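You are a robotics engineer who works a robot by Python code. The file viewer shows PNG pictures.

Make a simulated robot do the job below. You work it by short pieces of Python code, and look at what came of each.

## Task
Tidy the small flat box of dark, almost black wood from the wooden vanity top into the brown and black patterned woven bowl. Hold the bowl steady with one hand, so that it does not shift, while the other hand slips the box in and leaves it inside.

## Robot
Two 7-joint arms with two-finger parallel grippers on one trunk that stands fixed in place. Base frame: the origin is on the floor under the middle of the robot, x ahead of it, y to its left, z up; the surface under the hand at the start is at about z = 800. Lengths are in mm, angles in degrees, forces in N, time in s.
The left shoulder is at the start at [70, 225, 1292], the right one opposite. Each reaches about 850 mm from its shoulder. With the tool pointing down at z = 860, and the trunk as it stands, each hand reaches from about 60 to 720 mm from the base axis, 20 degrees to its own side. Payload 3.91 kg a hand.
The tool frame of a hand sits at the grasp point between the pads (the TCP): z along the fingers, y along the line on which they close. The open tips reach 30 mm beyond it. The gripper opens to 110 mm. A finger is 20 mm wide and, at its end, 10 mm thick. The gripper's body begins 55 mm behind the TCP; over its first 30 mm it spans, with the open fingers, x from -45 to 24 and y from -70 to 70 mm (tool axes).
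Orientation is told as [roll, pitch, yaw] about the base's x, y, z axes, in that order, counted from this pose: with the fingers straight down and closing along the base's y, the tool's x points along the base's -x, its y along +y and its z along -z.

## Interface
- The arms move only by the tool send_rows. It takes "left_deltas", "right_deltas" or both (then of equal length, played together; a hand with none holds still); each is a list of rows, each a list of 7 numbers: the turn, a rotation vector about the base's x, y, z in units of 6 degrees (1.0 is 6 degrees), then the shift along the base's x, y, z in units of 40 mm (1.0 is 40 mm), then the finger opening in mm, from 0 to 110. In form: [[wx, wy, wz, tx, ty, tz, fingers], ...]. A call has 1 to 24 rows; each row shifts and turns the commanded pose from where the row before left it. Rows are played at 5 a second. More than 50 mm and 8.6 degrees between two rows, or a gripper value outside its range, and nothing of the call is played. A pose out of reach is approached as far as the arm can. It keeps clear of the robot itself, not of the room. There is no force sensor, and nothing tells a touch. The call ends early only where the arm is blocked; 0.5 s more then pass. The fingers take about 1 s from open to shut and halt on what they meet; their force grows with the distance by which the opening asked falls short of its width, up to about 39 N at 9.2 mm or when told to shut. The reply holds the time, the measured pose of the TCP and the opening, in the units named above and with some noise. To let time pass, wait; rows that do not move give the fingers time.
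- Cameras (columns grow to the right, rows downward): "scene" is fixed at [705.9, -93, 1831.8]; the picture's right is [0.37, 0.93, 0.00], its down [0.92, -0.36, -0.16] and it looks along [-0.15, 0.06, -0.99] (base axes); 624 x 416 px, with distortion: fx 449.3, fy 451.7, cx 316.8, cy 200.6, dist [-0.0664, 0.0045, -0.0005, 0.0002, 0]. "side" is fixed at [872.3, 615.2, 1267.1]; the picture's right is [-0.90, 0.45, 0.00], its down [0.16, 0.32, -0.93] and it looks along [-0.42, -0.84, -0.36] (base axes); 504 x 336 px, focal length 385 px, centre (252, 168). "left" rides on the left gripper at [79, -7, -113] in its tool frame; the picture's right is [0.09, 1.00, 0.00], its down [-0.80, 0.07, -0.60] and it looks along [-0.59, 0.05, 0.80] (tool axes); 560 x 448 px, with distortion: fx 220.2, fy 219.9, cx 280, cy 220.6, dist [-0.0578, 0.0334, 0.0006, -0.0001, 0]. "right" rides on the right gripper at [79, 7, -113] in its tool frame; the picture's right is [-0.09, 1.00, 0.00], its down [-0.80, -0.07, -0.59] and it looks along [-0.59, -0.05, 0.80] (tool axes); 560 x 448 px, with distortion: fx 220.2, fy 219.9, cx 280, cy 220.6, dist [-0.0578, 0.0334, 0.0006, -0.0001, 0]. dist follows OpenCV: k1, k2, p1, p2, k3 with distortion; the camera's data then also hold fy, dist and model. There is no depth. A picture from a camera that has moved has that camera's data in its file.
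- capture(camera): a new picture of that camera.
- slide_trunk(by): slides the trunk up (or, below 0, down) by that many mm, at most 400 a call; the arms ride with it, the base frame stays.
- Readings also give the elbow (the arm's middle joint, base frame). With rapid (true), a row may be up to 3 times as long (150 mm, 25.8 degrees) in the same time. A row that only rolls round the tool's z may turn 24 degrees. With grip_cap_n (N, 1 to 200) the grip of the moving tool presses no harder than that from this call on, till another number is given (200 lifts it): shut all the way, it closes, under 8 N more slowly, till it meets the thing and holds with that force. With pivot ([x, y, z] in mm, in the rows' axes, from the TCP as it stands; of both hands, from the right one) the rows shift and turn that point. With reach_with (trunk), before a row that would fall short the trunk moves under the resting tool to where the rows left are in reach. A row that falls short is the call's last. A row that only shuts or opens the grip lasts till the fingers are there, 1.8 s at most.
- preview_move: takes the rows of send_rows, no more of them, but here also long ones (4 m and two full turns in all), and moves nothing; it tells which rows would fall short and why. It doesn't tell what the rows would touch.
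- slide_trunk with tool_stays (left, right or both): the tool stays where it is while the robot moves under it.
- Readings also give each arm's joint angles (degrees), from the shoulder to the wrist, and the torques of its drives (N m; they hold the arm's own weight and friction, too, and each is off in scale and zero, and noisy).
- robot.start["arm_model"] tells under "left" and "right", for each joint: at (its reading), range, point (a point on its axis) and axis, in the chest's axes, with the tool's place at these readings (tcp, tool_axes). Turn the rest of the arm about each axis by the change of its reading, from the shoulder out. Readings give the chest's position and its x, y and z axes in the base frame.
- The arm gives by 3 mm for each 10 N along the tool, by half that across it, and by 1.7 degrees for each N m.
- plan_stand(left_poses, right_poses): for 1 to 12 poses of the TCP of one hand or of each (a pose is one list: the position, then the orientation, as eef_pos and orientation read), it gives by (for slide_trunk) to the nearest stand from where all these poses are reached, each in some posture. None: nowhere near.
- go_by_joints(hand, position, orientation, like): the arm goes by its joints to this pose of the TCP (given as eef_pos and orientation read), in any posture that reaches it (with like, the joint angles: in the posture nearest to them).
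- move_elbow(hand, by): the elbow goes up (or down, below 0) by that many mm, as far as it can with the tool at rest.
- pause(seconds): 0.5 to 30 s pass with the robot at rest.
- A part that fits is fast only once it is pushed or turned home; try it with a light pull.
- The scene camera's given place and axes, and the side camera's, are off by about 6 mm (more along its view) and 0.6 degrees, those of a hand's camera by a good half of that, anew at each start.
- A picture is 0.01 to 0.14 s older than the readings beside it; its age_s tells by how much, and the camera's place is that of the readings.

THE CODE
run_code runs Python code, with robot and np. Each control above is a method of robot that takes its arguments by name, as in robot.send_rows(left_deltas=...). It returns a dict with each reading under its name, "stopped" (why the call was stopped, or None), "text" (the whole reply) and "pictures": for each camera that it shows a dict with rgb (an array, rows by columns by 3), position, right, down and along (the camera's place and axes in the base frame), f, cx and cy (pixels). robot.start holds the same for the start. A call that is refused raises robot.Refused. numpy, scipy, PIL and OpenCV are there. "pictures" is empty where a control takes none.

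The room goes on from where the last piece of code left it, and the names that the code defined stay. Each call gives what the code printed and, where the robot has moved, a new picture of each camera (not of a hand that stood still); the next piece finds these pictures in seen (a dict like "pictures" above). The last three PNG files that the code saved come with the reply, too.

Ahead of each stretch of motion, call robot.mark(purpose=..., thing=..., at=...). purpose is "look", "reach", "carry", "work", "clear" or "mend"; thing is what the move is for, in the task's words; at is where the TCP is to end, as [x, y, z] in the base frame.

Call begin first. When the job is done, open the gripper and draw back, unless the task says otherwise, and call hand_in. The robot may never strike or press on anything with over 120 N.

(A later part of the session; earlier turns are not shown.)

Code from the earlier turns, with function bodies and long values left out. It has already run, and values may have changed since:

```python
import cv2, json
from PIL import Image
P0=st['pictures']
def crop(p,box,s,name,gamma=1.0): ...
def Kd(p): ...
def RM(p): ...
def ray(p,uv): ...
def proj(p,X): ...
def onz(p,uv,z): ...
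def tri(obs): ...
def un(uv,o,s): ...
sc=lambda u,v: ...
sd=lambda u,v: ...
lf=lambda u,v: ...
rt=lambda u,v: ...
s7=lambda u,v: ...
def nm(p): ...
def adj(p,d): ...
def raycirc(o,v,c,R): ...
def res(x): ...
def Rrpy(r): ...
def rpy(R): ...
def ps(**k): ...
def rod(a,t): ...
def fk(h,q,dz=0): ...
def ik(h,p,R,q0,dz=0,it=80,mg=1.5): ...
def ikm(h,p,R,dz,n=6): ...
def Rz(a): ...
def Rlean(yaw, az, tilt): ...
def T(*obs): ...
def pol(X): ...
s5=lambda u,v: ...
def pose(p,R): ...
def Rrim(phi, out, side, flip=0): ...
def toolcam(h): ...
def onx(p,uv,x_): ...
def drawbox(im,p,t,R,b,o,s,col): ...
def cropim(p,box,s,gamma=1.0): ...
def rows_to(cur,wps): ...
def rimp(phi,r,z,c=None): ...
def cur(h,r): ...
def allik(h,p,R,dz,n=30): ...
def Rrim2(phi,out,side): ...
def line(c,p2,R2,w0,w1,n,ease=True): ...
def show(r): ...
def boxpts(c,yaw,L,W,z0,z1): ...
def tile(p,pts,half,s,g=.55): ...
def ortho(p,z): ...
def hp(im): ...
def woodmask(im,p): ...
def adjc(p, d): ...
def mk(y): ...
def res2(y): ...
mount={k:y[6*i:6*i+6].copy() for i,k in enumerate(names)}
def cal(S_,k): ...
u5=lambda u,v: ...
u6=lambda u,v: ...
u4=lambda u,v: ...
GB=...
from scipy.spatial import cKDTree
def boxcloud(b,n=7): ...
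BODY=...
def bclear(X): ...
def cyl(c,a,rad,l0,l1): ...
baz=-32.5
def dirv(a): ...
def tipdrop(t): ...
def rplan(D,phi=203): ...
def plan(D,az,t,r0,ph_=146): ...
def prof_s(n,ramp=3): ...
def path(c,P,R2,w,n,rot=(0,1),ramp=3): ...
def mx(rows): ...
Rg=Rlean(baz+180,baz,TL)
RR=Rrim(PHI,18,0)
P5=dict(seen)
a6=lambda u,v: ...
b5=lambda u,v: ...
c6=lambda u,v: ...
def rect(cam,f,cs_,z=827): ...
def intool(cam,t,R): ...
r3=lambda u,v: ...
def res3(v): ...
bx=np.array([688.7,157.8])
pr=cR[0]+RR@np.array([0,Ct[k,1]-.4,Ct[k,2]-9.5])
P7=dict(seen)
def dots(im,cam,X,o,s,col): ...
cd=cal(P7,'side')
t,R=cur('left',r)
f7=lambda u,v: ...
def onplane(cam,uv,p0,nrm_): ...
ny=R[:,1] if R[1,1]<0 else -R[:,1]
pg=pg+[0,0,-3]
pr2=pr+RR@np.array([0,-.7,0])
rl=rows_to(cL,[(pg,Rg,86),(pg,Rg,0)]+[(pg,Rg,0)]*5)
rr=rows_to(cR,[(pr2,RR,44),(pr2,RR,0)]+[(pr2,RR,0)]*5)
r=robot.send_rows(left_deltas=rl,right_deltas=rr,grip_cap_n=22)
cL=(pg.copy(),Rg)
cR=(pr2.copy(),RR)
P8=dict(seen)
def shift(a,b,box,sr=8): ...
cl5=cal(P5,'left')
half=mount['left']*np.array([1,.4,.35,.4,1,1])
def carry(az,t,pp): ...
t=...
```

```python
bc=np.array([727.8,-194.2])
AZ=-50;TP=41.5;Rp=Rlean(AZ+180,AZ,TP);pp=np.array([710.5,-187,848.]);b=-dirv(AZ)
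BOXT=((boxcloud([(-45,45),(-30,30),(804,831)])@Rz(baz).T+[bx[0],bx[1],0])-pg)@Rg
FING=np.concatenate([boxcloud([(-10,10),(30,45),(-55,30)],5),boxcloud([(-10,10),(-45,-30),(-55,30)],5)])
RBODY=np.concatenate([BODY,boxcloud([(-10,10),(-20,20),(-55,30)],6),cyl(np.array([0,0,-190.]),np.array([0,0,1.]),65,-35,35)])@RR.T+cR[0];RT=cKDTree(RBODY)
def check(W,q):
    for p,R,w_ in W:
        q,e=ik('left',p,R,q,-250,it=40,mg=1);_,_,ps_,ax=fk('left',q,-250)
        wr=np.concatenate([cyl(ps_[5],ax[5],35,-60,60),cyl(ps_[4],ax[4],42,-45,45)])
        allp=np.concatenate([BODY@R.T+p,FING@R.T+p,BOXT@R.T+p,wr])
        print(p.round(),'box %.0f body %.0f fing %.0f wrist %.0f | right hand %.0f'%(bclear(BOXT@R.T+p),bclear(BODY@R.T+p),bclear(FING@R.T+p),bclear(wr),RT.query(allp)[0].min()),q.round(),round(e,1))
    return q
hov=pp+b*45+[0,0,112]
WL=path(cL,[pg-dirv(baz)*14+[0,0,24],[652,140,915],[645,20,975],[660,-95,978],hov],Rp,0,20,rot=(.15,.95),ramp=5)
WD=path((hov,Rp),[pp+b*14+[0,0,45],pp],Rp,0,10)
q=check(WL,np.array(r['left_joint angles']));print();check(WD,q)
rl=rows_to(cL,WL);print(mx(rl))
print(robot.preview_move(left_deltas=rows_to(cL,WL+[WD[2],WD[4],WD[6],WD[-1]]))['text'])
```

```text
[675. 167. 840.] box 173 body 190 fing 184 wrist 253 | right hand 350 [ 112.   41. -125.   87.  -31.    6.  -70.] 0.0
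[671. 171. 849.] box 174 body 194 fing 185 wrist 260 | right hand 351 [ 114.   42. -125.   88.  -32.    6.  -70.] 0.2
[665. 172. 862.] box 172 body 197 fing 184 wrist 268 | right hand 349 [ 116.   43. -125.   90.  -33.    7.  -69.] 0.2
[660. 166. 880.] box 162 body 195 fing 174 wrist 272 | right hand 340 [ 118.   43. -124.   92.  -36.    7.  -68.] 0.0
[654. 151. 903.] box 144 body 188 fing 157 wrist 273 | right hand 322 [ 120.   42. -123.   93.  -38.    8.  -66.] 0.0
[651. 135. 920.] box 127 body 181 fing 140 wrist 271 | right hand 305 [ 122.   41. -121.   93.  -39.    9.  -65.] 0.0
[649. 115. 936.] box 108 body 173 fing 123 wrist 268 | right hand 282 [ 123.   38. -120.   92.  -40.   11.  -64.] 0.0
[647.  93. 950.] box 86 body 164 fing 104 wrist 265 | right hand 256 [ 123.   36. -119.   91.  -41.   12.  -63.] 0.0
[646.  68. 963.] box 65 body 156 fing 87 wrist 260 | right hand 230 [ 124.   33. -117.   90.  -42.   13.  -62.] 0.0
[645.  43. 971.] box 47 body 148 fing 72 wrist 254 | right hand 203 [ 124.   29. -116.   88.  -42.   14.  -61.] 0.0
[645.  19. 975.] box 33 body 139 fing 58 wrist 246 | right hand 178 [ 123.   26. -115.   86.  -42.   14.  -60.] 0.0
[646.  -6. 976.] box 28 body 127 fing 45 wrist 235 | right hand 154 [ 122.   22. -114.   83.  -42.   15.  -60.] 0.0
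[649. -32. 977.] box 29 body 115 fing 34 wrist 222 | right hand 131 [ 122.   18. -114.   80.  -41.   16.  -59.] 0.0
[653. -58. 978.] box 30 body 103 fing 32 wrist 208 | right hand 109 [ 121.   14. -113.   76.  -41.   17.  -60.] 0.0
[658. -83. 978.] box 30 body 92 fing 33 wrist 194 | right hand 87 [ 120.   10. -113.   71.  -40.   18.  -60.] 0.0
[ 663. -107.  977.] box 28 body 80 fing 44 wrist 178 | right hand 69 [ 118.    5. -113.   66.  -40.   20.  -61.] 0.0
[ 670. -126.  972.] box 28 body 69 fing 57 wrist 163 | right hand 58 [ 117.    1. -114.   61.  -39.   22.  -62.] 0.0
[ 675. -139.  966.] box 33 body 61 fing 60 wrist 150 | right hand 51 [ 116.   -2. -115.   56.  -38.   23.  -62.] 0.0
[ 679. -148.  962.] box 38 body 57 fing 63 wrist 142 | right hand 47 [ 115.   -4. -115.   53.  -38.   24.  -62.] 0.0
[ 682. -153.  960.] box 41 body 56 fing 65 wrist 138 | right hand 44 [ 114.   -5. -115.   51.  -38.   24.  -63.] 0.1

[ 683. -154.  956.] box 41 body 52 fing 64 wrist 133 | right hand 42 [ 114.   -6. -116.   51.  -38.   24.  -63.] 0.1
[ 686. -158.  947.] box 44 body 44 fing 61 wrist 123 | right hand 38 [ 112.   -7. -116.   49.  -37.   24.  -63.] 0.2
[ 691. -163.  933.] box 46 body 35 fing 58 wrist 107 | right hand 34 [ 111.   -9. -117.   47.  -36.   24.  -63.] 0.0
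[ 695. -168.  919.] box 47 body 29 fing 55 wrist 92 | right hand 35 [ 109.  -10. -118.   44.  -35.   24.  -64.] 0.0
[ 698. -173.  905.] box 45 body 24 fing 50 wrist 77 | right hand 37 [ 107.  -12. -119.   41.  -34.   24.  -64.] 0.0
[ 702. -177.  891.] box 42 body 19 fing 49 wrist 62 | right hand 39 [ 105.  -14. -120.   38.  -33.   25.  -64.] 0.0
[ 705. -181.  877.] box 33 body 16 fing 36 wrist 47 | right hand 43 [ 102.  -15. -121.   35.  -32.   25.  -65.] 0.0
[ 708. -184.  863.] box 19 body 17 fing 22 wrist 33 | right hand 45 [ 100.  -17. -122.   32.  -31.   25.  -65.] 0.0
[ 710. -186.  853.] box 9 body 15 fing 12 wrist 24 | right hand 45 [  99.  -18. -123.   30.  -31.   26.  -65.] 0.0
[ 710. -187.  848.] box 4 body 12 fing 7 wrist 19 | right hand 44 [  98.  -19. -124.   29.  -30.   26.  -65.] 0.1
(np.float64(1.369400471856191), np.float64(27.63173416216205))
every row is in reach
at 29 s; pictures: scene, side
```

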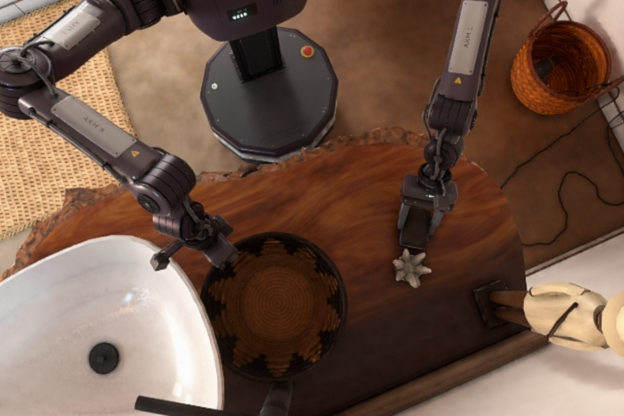

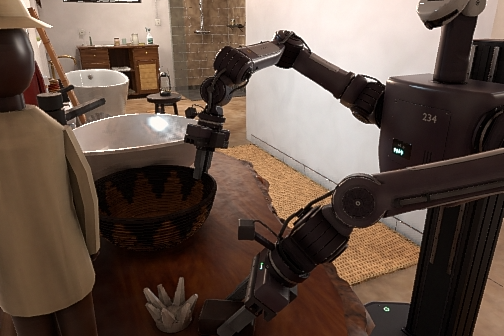

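```python
robot.mark(purpose='carry',thing='small flat box of dark wood',at=[float(v) for v in hov])
r=robot.send_rows(left_deltas=rl);show(r);cL=(hov.copy(),Rp)
```

```text
{'stopped': None, 'time_s': 33.7, 'left_eef_pos': [681.7, -151.3, 958.9], 'left_orientation': [0.2, 41.5, 130.3], 'left_width': 59.5, 'left_joint angles': [114.4, -5.2, -115.1, 51.6, -38.1, 23.9, -62.5], 'left_elbow': [340.5, 179.6, 1159.1], 'right_eef_pos': [590.3, -246.9, 922.0], 'right_orientation': [-18.0, 0.4, 113.3], 'right_width': 9.9, 'right_joint angles': [130.9, 42.3, -126.1, 90.6, -65.2, 21.7, 25.0], 'right_elbow': [253.0, -416.6, 1186.0], 'chest position': [4.2, -1.3, 1041.4]}
at 34 s; pictures: scene, left, side
```

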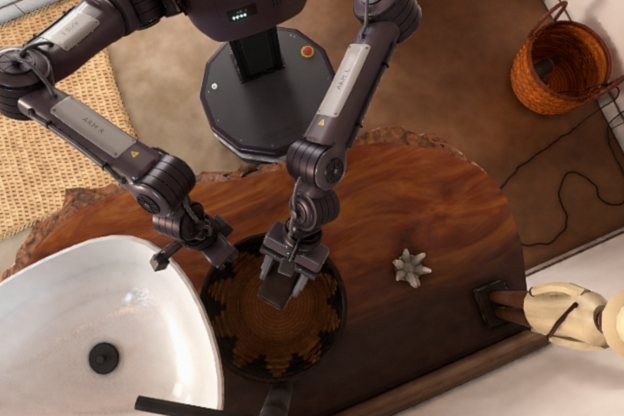

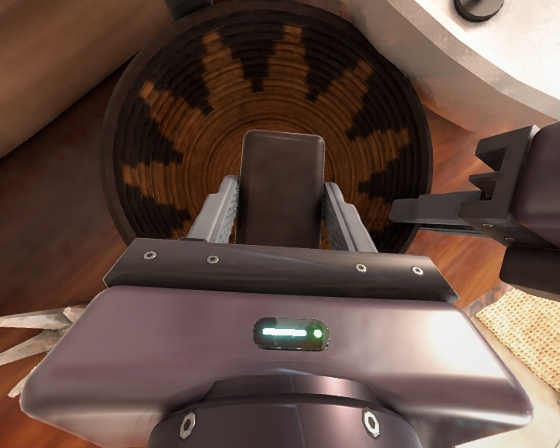

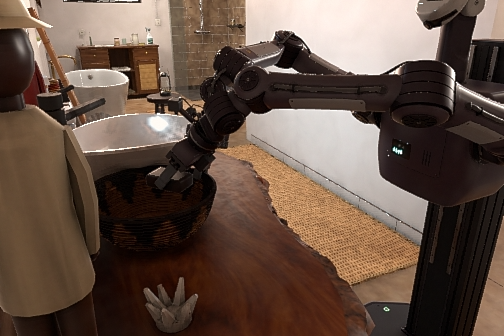

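```python
P9=dict(seen);t,R=cur('left',r)
C=np.array([rimp(a,148,912) for a in range(0,360,5)])
im=cropim(P9['left'],(80,0,460,270),3,.5)
dots(im,adjc(P9['left'],half),C,(80,0),3,(255,255,0));dots(im,cal(P9,'left'),C,(80,0),3,(0,255,0))
Image.fromarray(im).save('a.png')
im=cropim(P9['side'],(85,50,300,265),5,.4);cd=cal(P9,'side')
dots(im,cd,C,(85,50),5,(255,255,0))
for b_ in [GB[0],GB[3]]: drawbox(im,cd,t,R,b_,(85,50),5,(0,255,0))
_,_,ps_,ax=fk('left',r['left_joint angles'],-250)
dots(im,cd,np.array([ps_[5]+ax[5]*l for l in(-60,0,60)]),(85,50),5,(255,0,0));print(ps_[4:],ax[4:])
Image.fromarray(im).save('b.png')
im=cropim(P9['scene'],(190,130,370,390),4,.5);cs=cal(P9,'scene');dots(im,cs,C,(190,130),4,(255,255,0))
for b_ in [GB[0]]: drawbox(im,cs,t,R,b_,(190,130),4,(0,255,0))
dots(im,cs,np.array([ps_[5]+ax[5]*l for l in(-60,0,60)]),(190,130),4,(255,0,0))
Image.fromarray(im).save('c.png')
```

```text
[[ 543.59  -29.11 1147.29]
 [ 600.37  -54.55 1105.51]
 [ 624.06  -82.63 1064.57]] [[-0.65 -0.49 -0.58]
 [-0.07  0.8  -0.59]
 [-0.43  0.51  0.75]]
at 34 s; pictures: a.png, b.png, c.png
```

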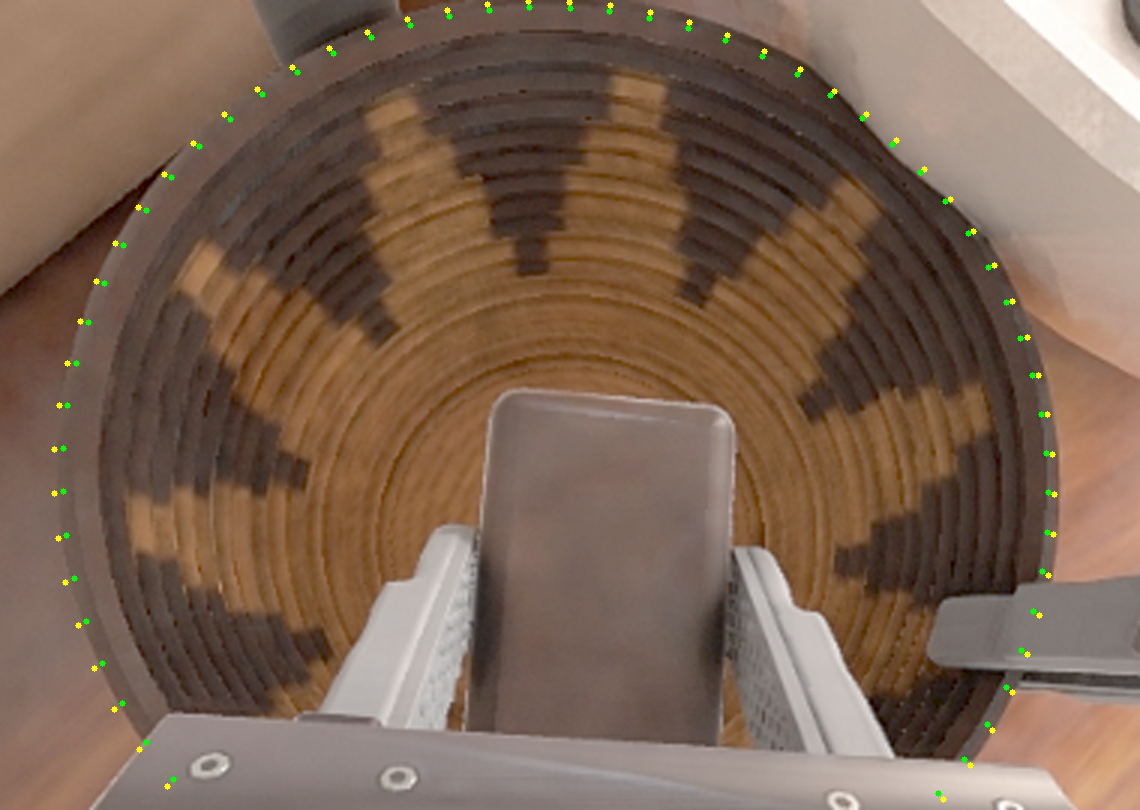

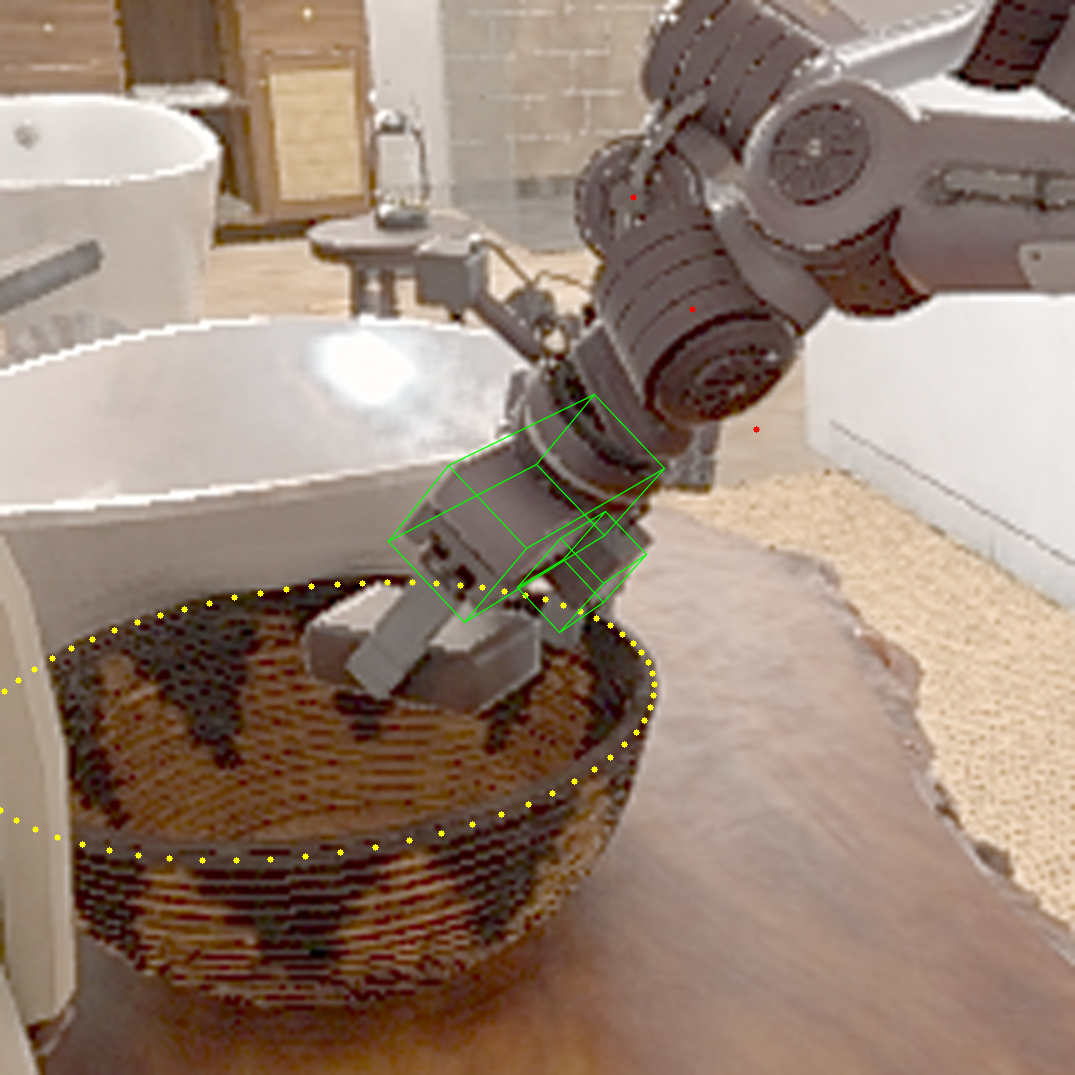

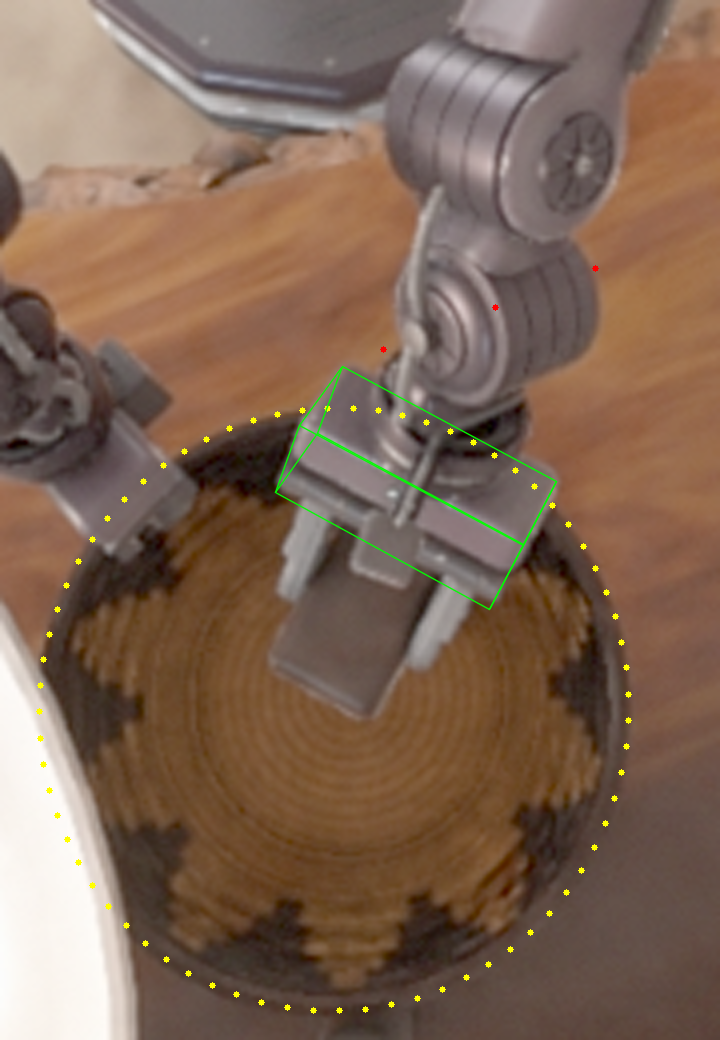

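```python
pp=np.array([711,-187.5,846.])
WD=path(cL,[pp+b*13+[0,0,47],pp],Rp,0,11)
rl=rows_to(cL,WD);txt=robot.preview_move(left_deltas=rl)['text'];print(txt)
if 'every row' in txt:
    robot.mark(purpose='carry',thing='small flat box of dark wood',at=[float(v) for v in pp])
    r=robot.send_rows(left_deltas=rl);show(r);cL=(pp.copy(),Rp);print(r['text'])
```

```text
every row is in reach
{'stopped': None, 'time_s': 37.0, 'left_eef_pos': [712.0, -186.2, 845.5], 'left_orientation': [0.2, 41.4, 130.1], 'left_width': 59.5, 'left_joint angles': [97.8, -19.2, -123.8, 28.0, -30.5, 26.4, -65.5], 'left_elbow': [347.6, 109.8, 1070.5], 'right_eef_pos': [590.3, -246.9, 922.0], 'right_orientation': [-18.0, 0.5, 113.3], 'right_width': 9.9, 'right_joint angles': [131.0, 42.2, -126.1, 90.6, -65.2, 21.7, 25.1], 'right_elbow': [253.0, -416.6, 1186.0], 'chest position': [4.3, -1.5, 1041.4]}
time_s: 37.0
left_eef_pos: [712.0, -186.2, 845.5]
left_orientation: [0.2, 41.4, 130.1]
left_width: 59.5
left_joint angles: [97.8, -19.2, -123.8, 28.0, -30.5, 26.4, -65.5]
left_joint torques: [21.36, 1.62, 2.9, -3.99, 0.86, -0.19, -0.14]
left_elbow: [347.6, 109.8, 1070.5]
right_eef_pos: [590.3, -246.9, 922.0]
right_orientation: [-18.0, 0.5, 113.3]
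right_width: 9.9
right_joint angles: [131.0, 42.2, -126.1, 90.6, -65.2, 21.7, 25.1]
right_joint torques: [18.56, -2.42, 7.6, -2.21, 0.23, -0.5, -0.15]
right_elbow: [253.0, -416.6, 1186.0]
left joints allow a turn about the tool's z of: [70.0, -30.0]
trunk travel left (down, up): [-537.0, 403.0]
chest position: [4.3, -1.5, 1041.4]
chest axes: [[1.0, 0.0, -0.005], [0.0, 1.0, 0.0017], [0.005, -0.0017, 1.0]]
at 37 s; pictures: scene, left, side
```

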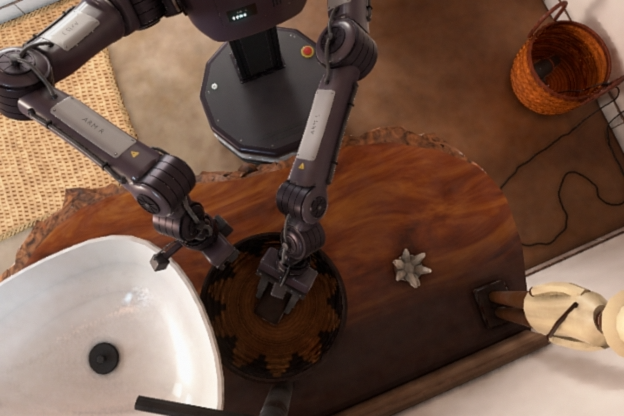

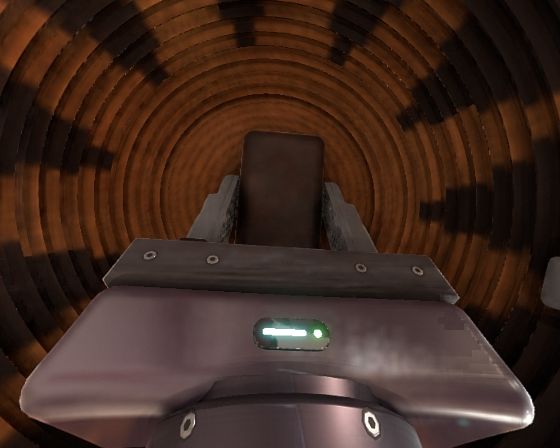

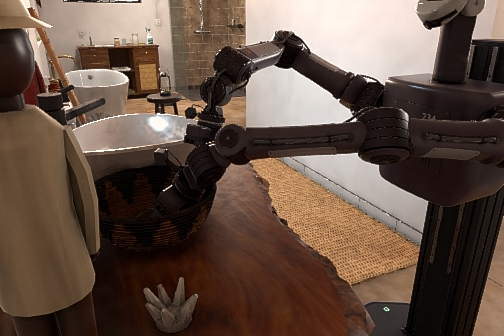

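```python
P10=dict(seen);P10['right']=robot.capture(camera='right')['pictures']['right']
print(shift(P8['scene'],P10['scene'],(245,345,310,378)),shift(P8['scene'],P10['scene'],(315,290,345,340)),shift(P8['right'],P10['right'],(60,60,125,130)))
im=cropim(P10['right'],(60,40,330,260),4,.45);Image.fromarray(im).save('a.png')
im=cropim(P10['side'],(120,130,250,260),7,.4);Image.fromarray(im).save('b.png')
```

```text
(np.float64(-0.25), np.float64(0.25), 0.95) (np.float64(-0.25), np.float64(0.25), 0.93) (np.float64(0.0), np.float64(0.25), 0.92)
at 37 s; pictures: a.png, b.png
```

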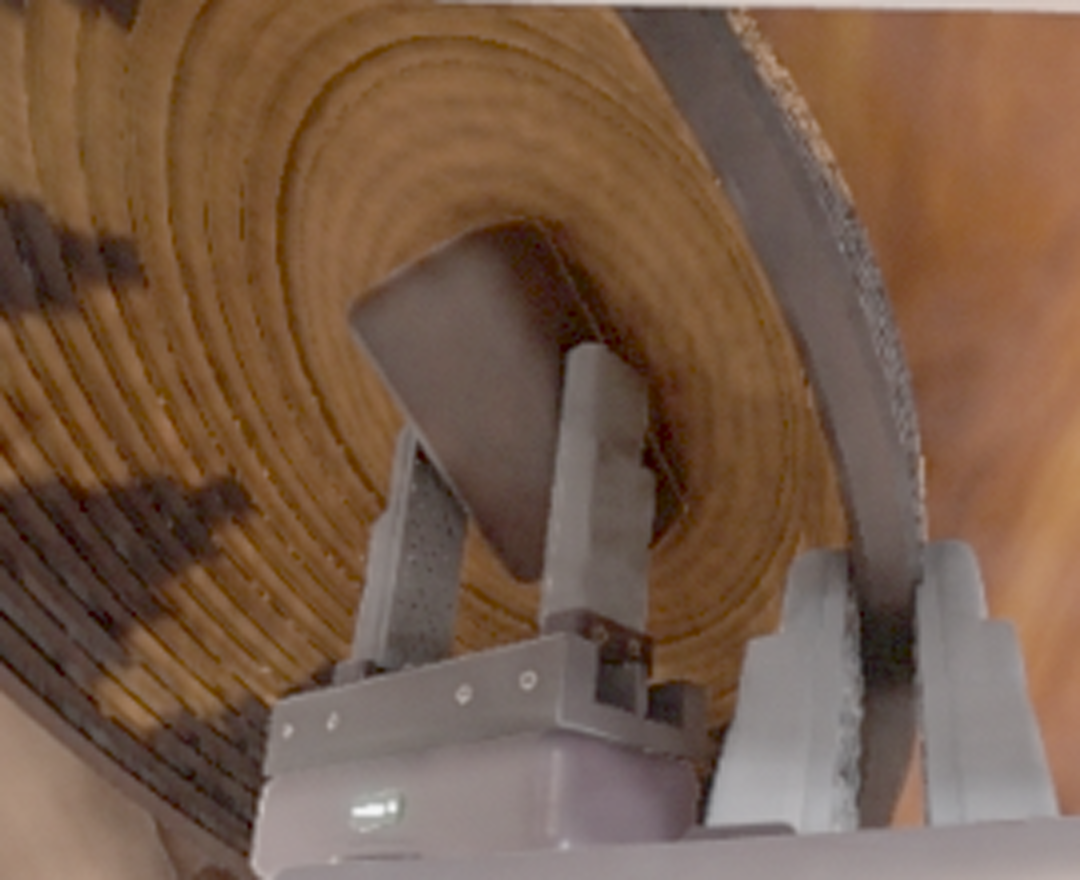

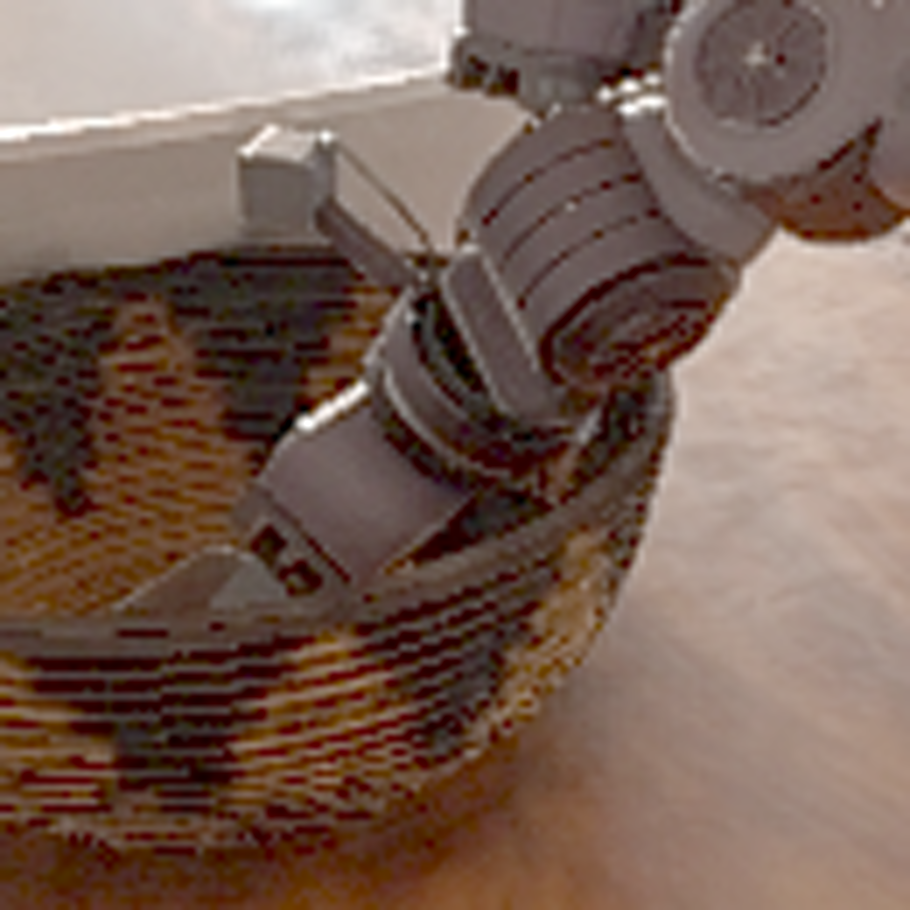

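```python
endL=np.array([605,-10,1030.])
WU=[(pp,Rp,80),(pp,Rp,80)]+path(cL,[pp+b*13+[0,0,47],pp+b*45+[0,0,115],endL],Rp,80,16,ramp=5)
BOXT_=BOXT;FING=np.concatenate([boxcloud([(-10,10),(40,55),(-55,30)],5),boxcloud([(-10,10),(-55,-40),(-55,30)],5)]);BOXT=FING
check(WU[1:],np.array(r['left_joint angles']))
rl=rows_to(cL,WU);print(mx(rl));txt=robot.preview_move(left_deltas=rl)['text'];print(txt)
if 'every row' in txt and min(bclear(np.concatenate([BODY,FING])@R_.T+p_) for p_,R_,_ in WU[4:])>8:
    robot.mark(purpose='clear',thing='small flat box of dark wood',at=[float(v) for v in endL])
    r=robot.send_rows(left_deltas=rl);show(r);cL=(endL.copy(),Rp)
```

```text
[ 711. -188.  846.] box 5 body 12 fing 5 wrist 17 | right hand 45 [  97.  -19. -124.   28.  -30.   26.  -66.] 0.0
[ 710. -187.  851.] box 10 body 14 fing 10 wrist 22 | right hand 44 [  98.  -19. -124.   29.  -31.   26.  -65.] 0.1
[ 709. -185.  861.] box 20 body 18 fing 20 wrist 31 | right hand 45 [ 100.  -18. -123.   31.  -31.   26.  -65.] 0.0
[ 706. -182.  875.] box 34 body 17 fing 34 wrist 45 | right hand 43 [ 102.  -16. -121.   34.  -33.   25.  -65.] 0.0
[ 702. -177.  894.] box 44 body 22 fing 44 wrist 64 | right hand 38 [ 105.  -14. -120.   38.  -34.   25.  -65.] 0.0
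[ 696. -171.  919.] box 51 body 31 fing 51 wrist 91 | right hand 34 [ 108.  -11. -118.   42.  -36.   25.  -64.] 0.0
[ 690. -162.  943.] box 57 body 43 fing 57 wrist 117 | right hand 35 [ 111.   -9. -116.   47.  -37.   24.  -64.] 0.0
[ 682. -152.  962.] box 60 body 57 fing 60 wrist 139 | right hand 36 [ 114.   -6. -115.   51.  -39.   24.  -63.] 0.0
[ 673. -140.  976.] box 59 body 71 fing 59 wrist 159 | right hand 38 [ 116.   -2. -114.   56.  -40.   23.  -63.] 0.0
[ 664. -125.  990.] box 59 body 88 fing 59 wrist 180 | right hand 42 [ 119.    2. -113.   61.  -41.   23.  -62.] 0.0
[ 654. -107. 1002.] box 62 body 106 fing 62 wrist 202 | right hand 51 [ 121.    6. -112.   67.  -42.   22.  -62.] 0.0
[ 643.  -86. 1013.] box 67 body 126 fing 67 wrist 224 | right hand 70 [ 123.   11. -111.   72.  -43.   22.  -62.] 0.0
[ 631.  -63. 1022.] box 76 body 147 fing 76 wrist 247 | right hand 94 [ 125.   16. -110.   77.  -43.   21.  -62.] 0.0
[ 621.  -43. 1027.] box 86 body 163 fing 86 wrist 265 | right hand 112 [ 126.   20. -110.   82.  -44.   21.  -62.] 0.0
[ 613.  -27. 1029.] box 95 body 175 fing 95 wrist 278 | right hand 126 [ 127.   23. -110.   85.  -45.   21.  -62.] 0.0
[ 608.  -16. 1030.] box 102 body 183 fing 102 wrist 286 | right hand 137 [ 128.   25. -110.   87.  -45.   21.  -62.] 0.3
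[ 605.  -10. 1030.] box 105 body 188 fing 105 wrist 291 | right hand 142 [ 128.   26. -110.   88.  -45.   21.  -63.] 0.1
(np.float64(0.0), np.float64(27.21974478846658))
every row is in reach
{'stopped': None, 'time_s': 42.0, 'left_eef_pos': [606.2, -11.1, 1030.3], 'left_orientation': [0.2, 41.2, 130.2], 'left_width': 79.4, 'left_joint angles': [128.7, 26.1, -110.8, 88.3, -44.7, 21.4, -62.1], 'left_elbow': [291.2, 342.6, 1207.8], 'right_eef_pos': [590.1, -246.5, 921.8], 'right_orientation': [-18.0, 0.5, 113.2], 'right_width': 9.9, 'right_joint angles': [130.9, 42.3, -126.1, 90.6, -65.2, 21.7, 25.1], 'right_elbow': [252.9, -413.1, 1185.8], 'chest position': [5.2, -0.0, 1039.9]}
at 42 s; pictures: scene, left, side
```

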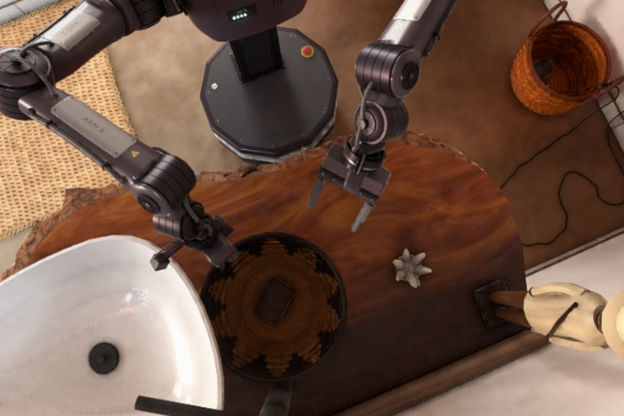

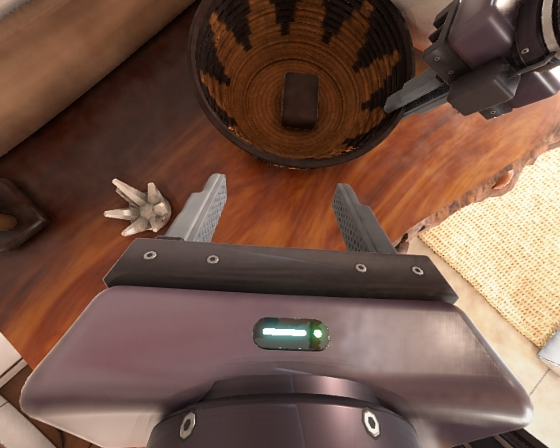

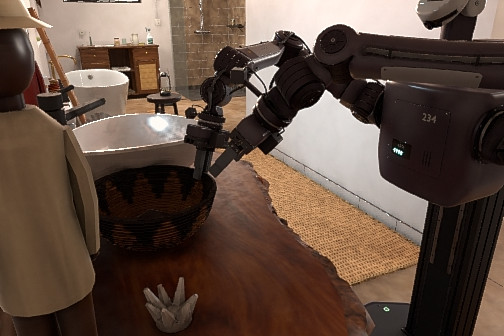

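```python
endR=cR[0]-RR[:,2]*100+[-20,0,0]
W=[(cR[0],RR,44),(cR[0],RR,44)]+path(cR,[cR[0]-RR[:,2]*45,endR],RR,44,8)
rr=rows_to(cR,W);txt=robot.preview_move(right_deltas=rr)['text'];print(txt,endR)
if 'every row' in txt:
    robot.mark(purpose='clear',thing='brown and black patterned woven bowl',at=[float(v) for v in endR])
    r=robot.send_rows(right_deltas=rr);show(r)
    F=robot.capture(camera='scene')['pictures']['scene']
    for n,b_ in dict(far=(245,345,310,378),left=(315,290,345,340),near=(255,234,320,258),star=(390,252,435,292),statue=(470,275,600,350)).items(): print(n,shift(P0['scene'],F,b_))
    Image.fromarray(np.hstack([cropim(P0['scene'],(190,180,450,400),3,.55),cropim(F,(190,180,450,400),3,.55)])).save('a.png')
```

```text
every row is in reach [ 542.74 -258.11 1017.94]
{'stopped': None, 'time_s': 45.5, 'left_eef_pos': [606.2, -11.1, 1030.3], 'left_orientation': [0.2, 41.2, 130.2], 'left_width': 79.4, 'left_joint angles': [128.6, 26.1, -110.8, 88.2, -44.6, 21.4, -62.1], 'left_elbow': [291.2, 342.6, 1207.8], 'right_eef_pos': [542.9, -257.6, 1018.3], 'right_orientation': [-17.7, -0.1, 113.3], 'right_width': 43.6, 'right_joint angles': [143.7, 45.3, -123.8, 93.5, -77.4, 29.7, 22.4], 'right_elbow': [210.2, -427.9, 1214.0], 'chest position': [4.7, -0.0, 1039.9]}
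far (np.float64(-4.25), np.float64(1.75), 0.72)
left (np.float64(-3.0), np.float64(3.5), 0.84)
near (np.float64(-0.75), np.float64(0.75), 0.88)
star (np.float64(0.0), np.float64(0.25), 0.98)
statue (np.float64(0.0), np.float64(0.0), 1.0)
at 46 s; pictures: scene, right, side, a.png
```

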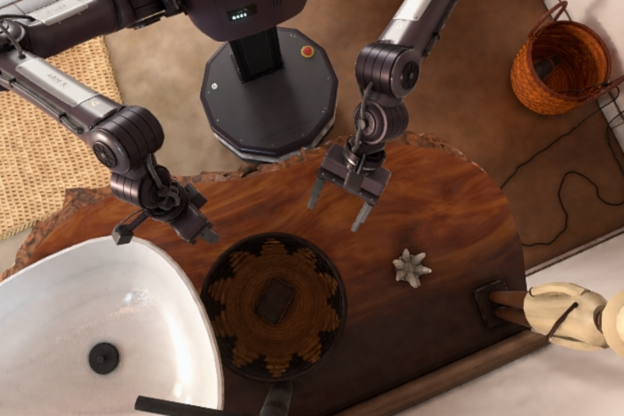

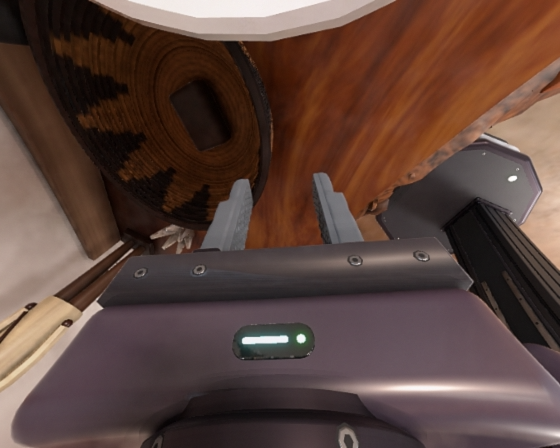

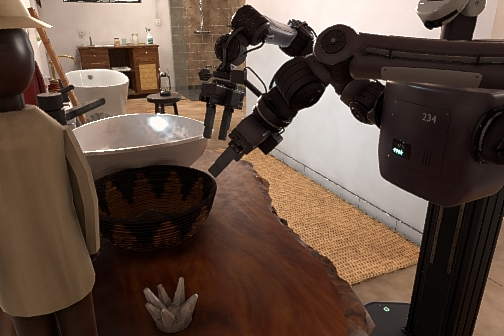

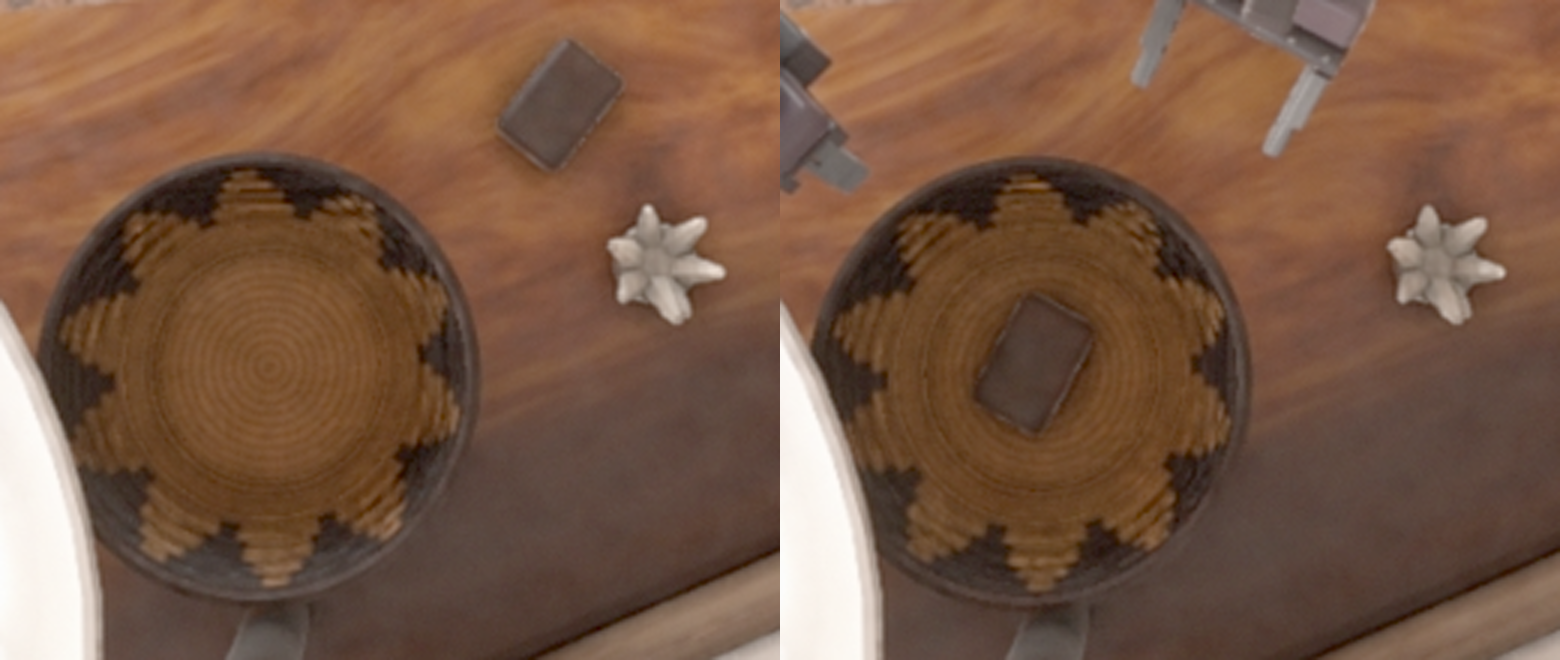

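Request:
hand_in()

```text
Handed in.
```

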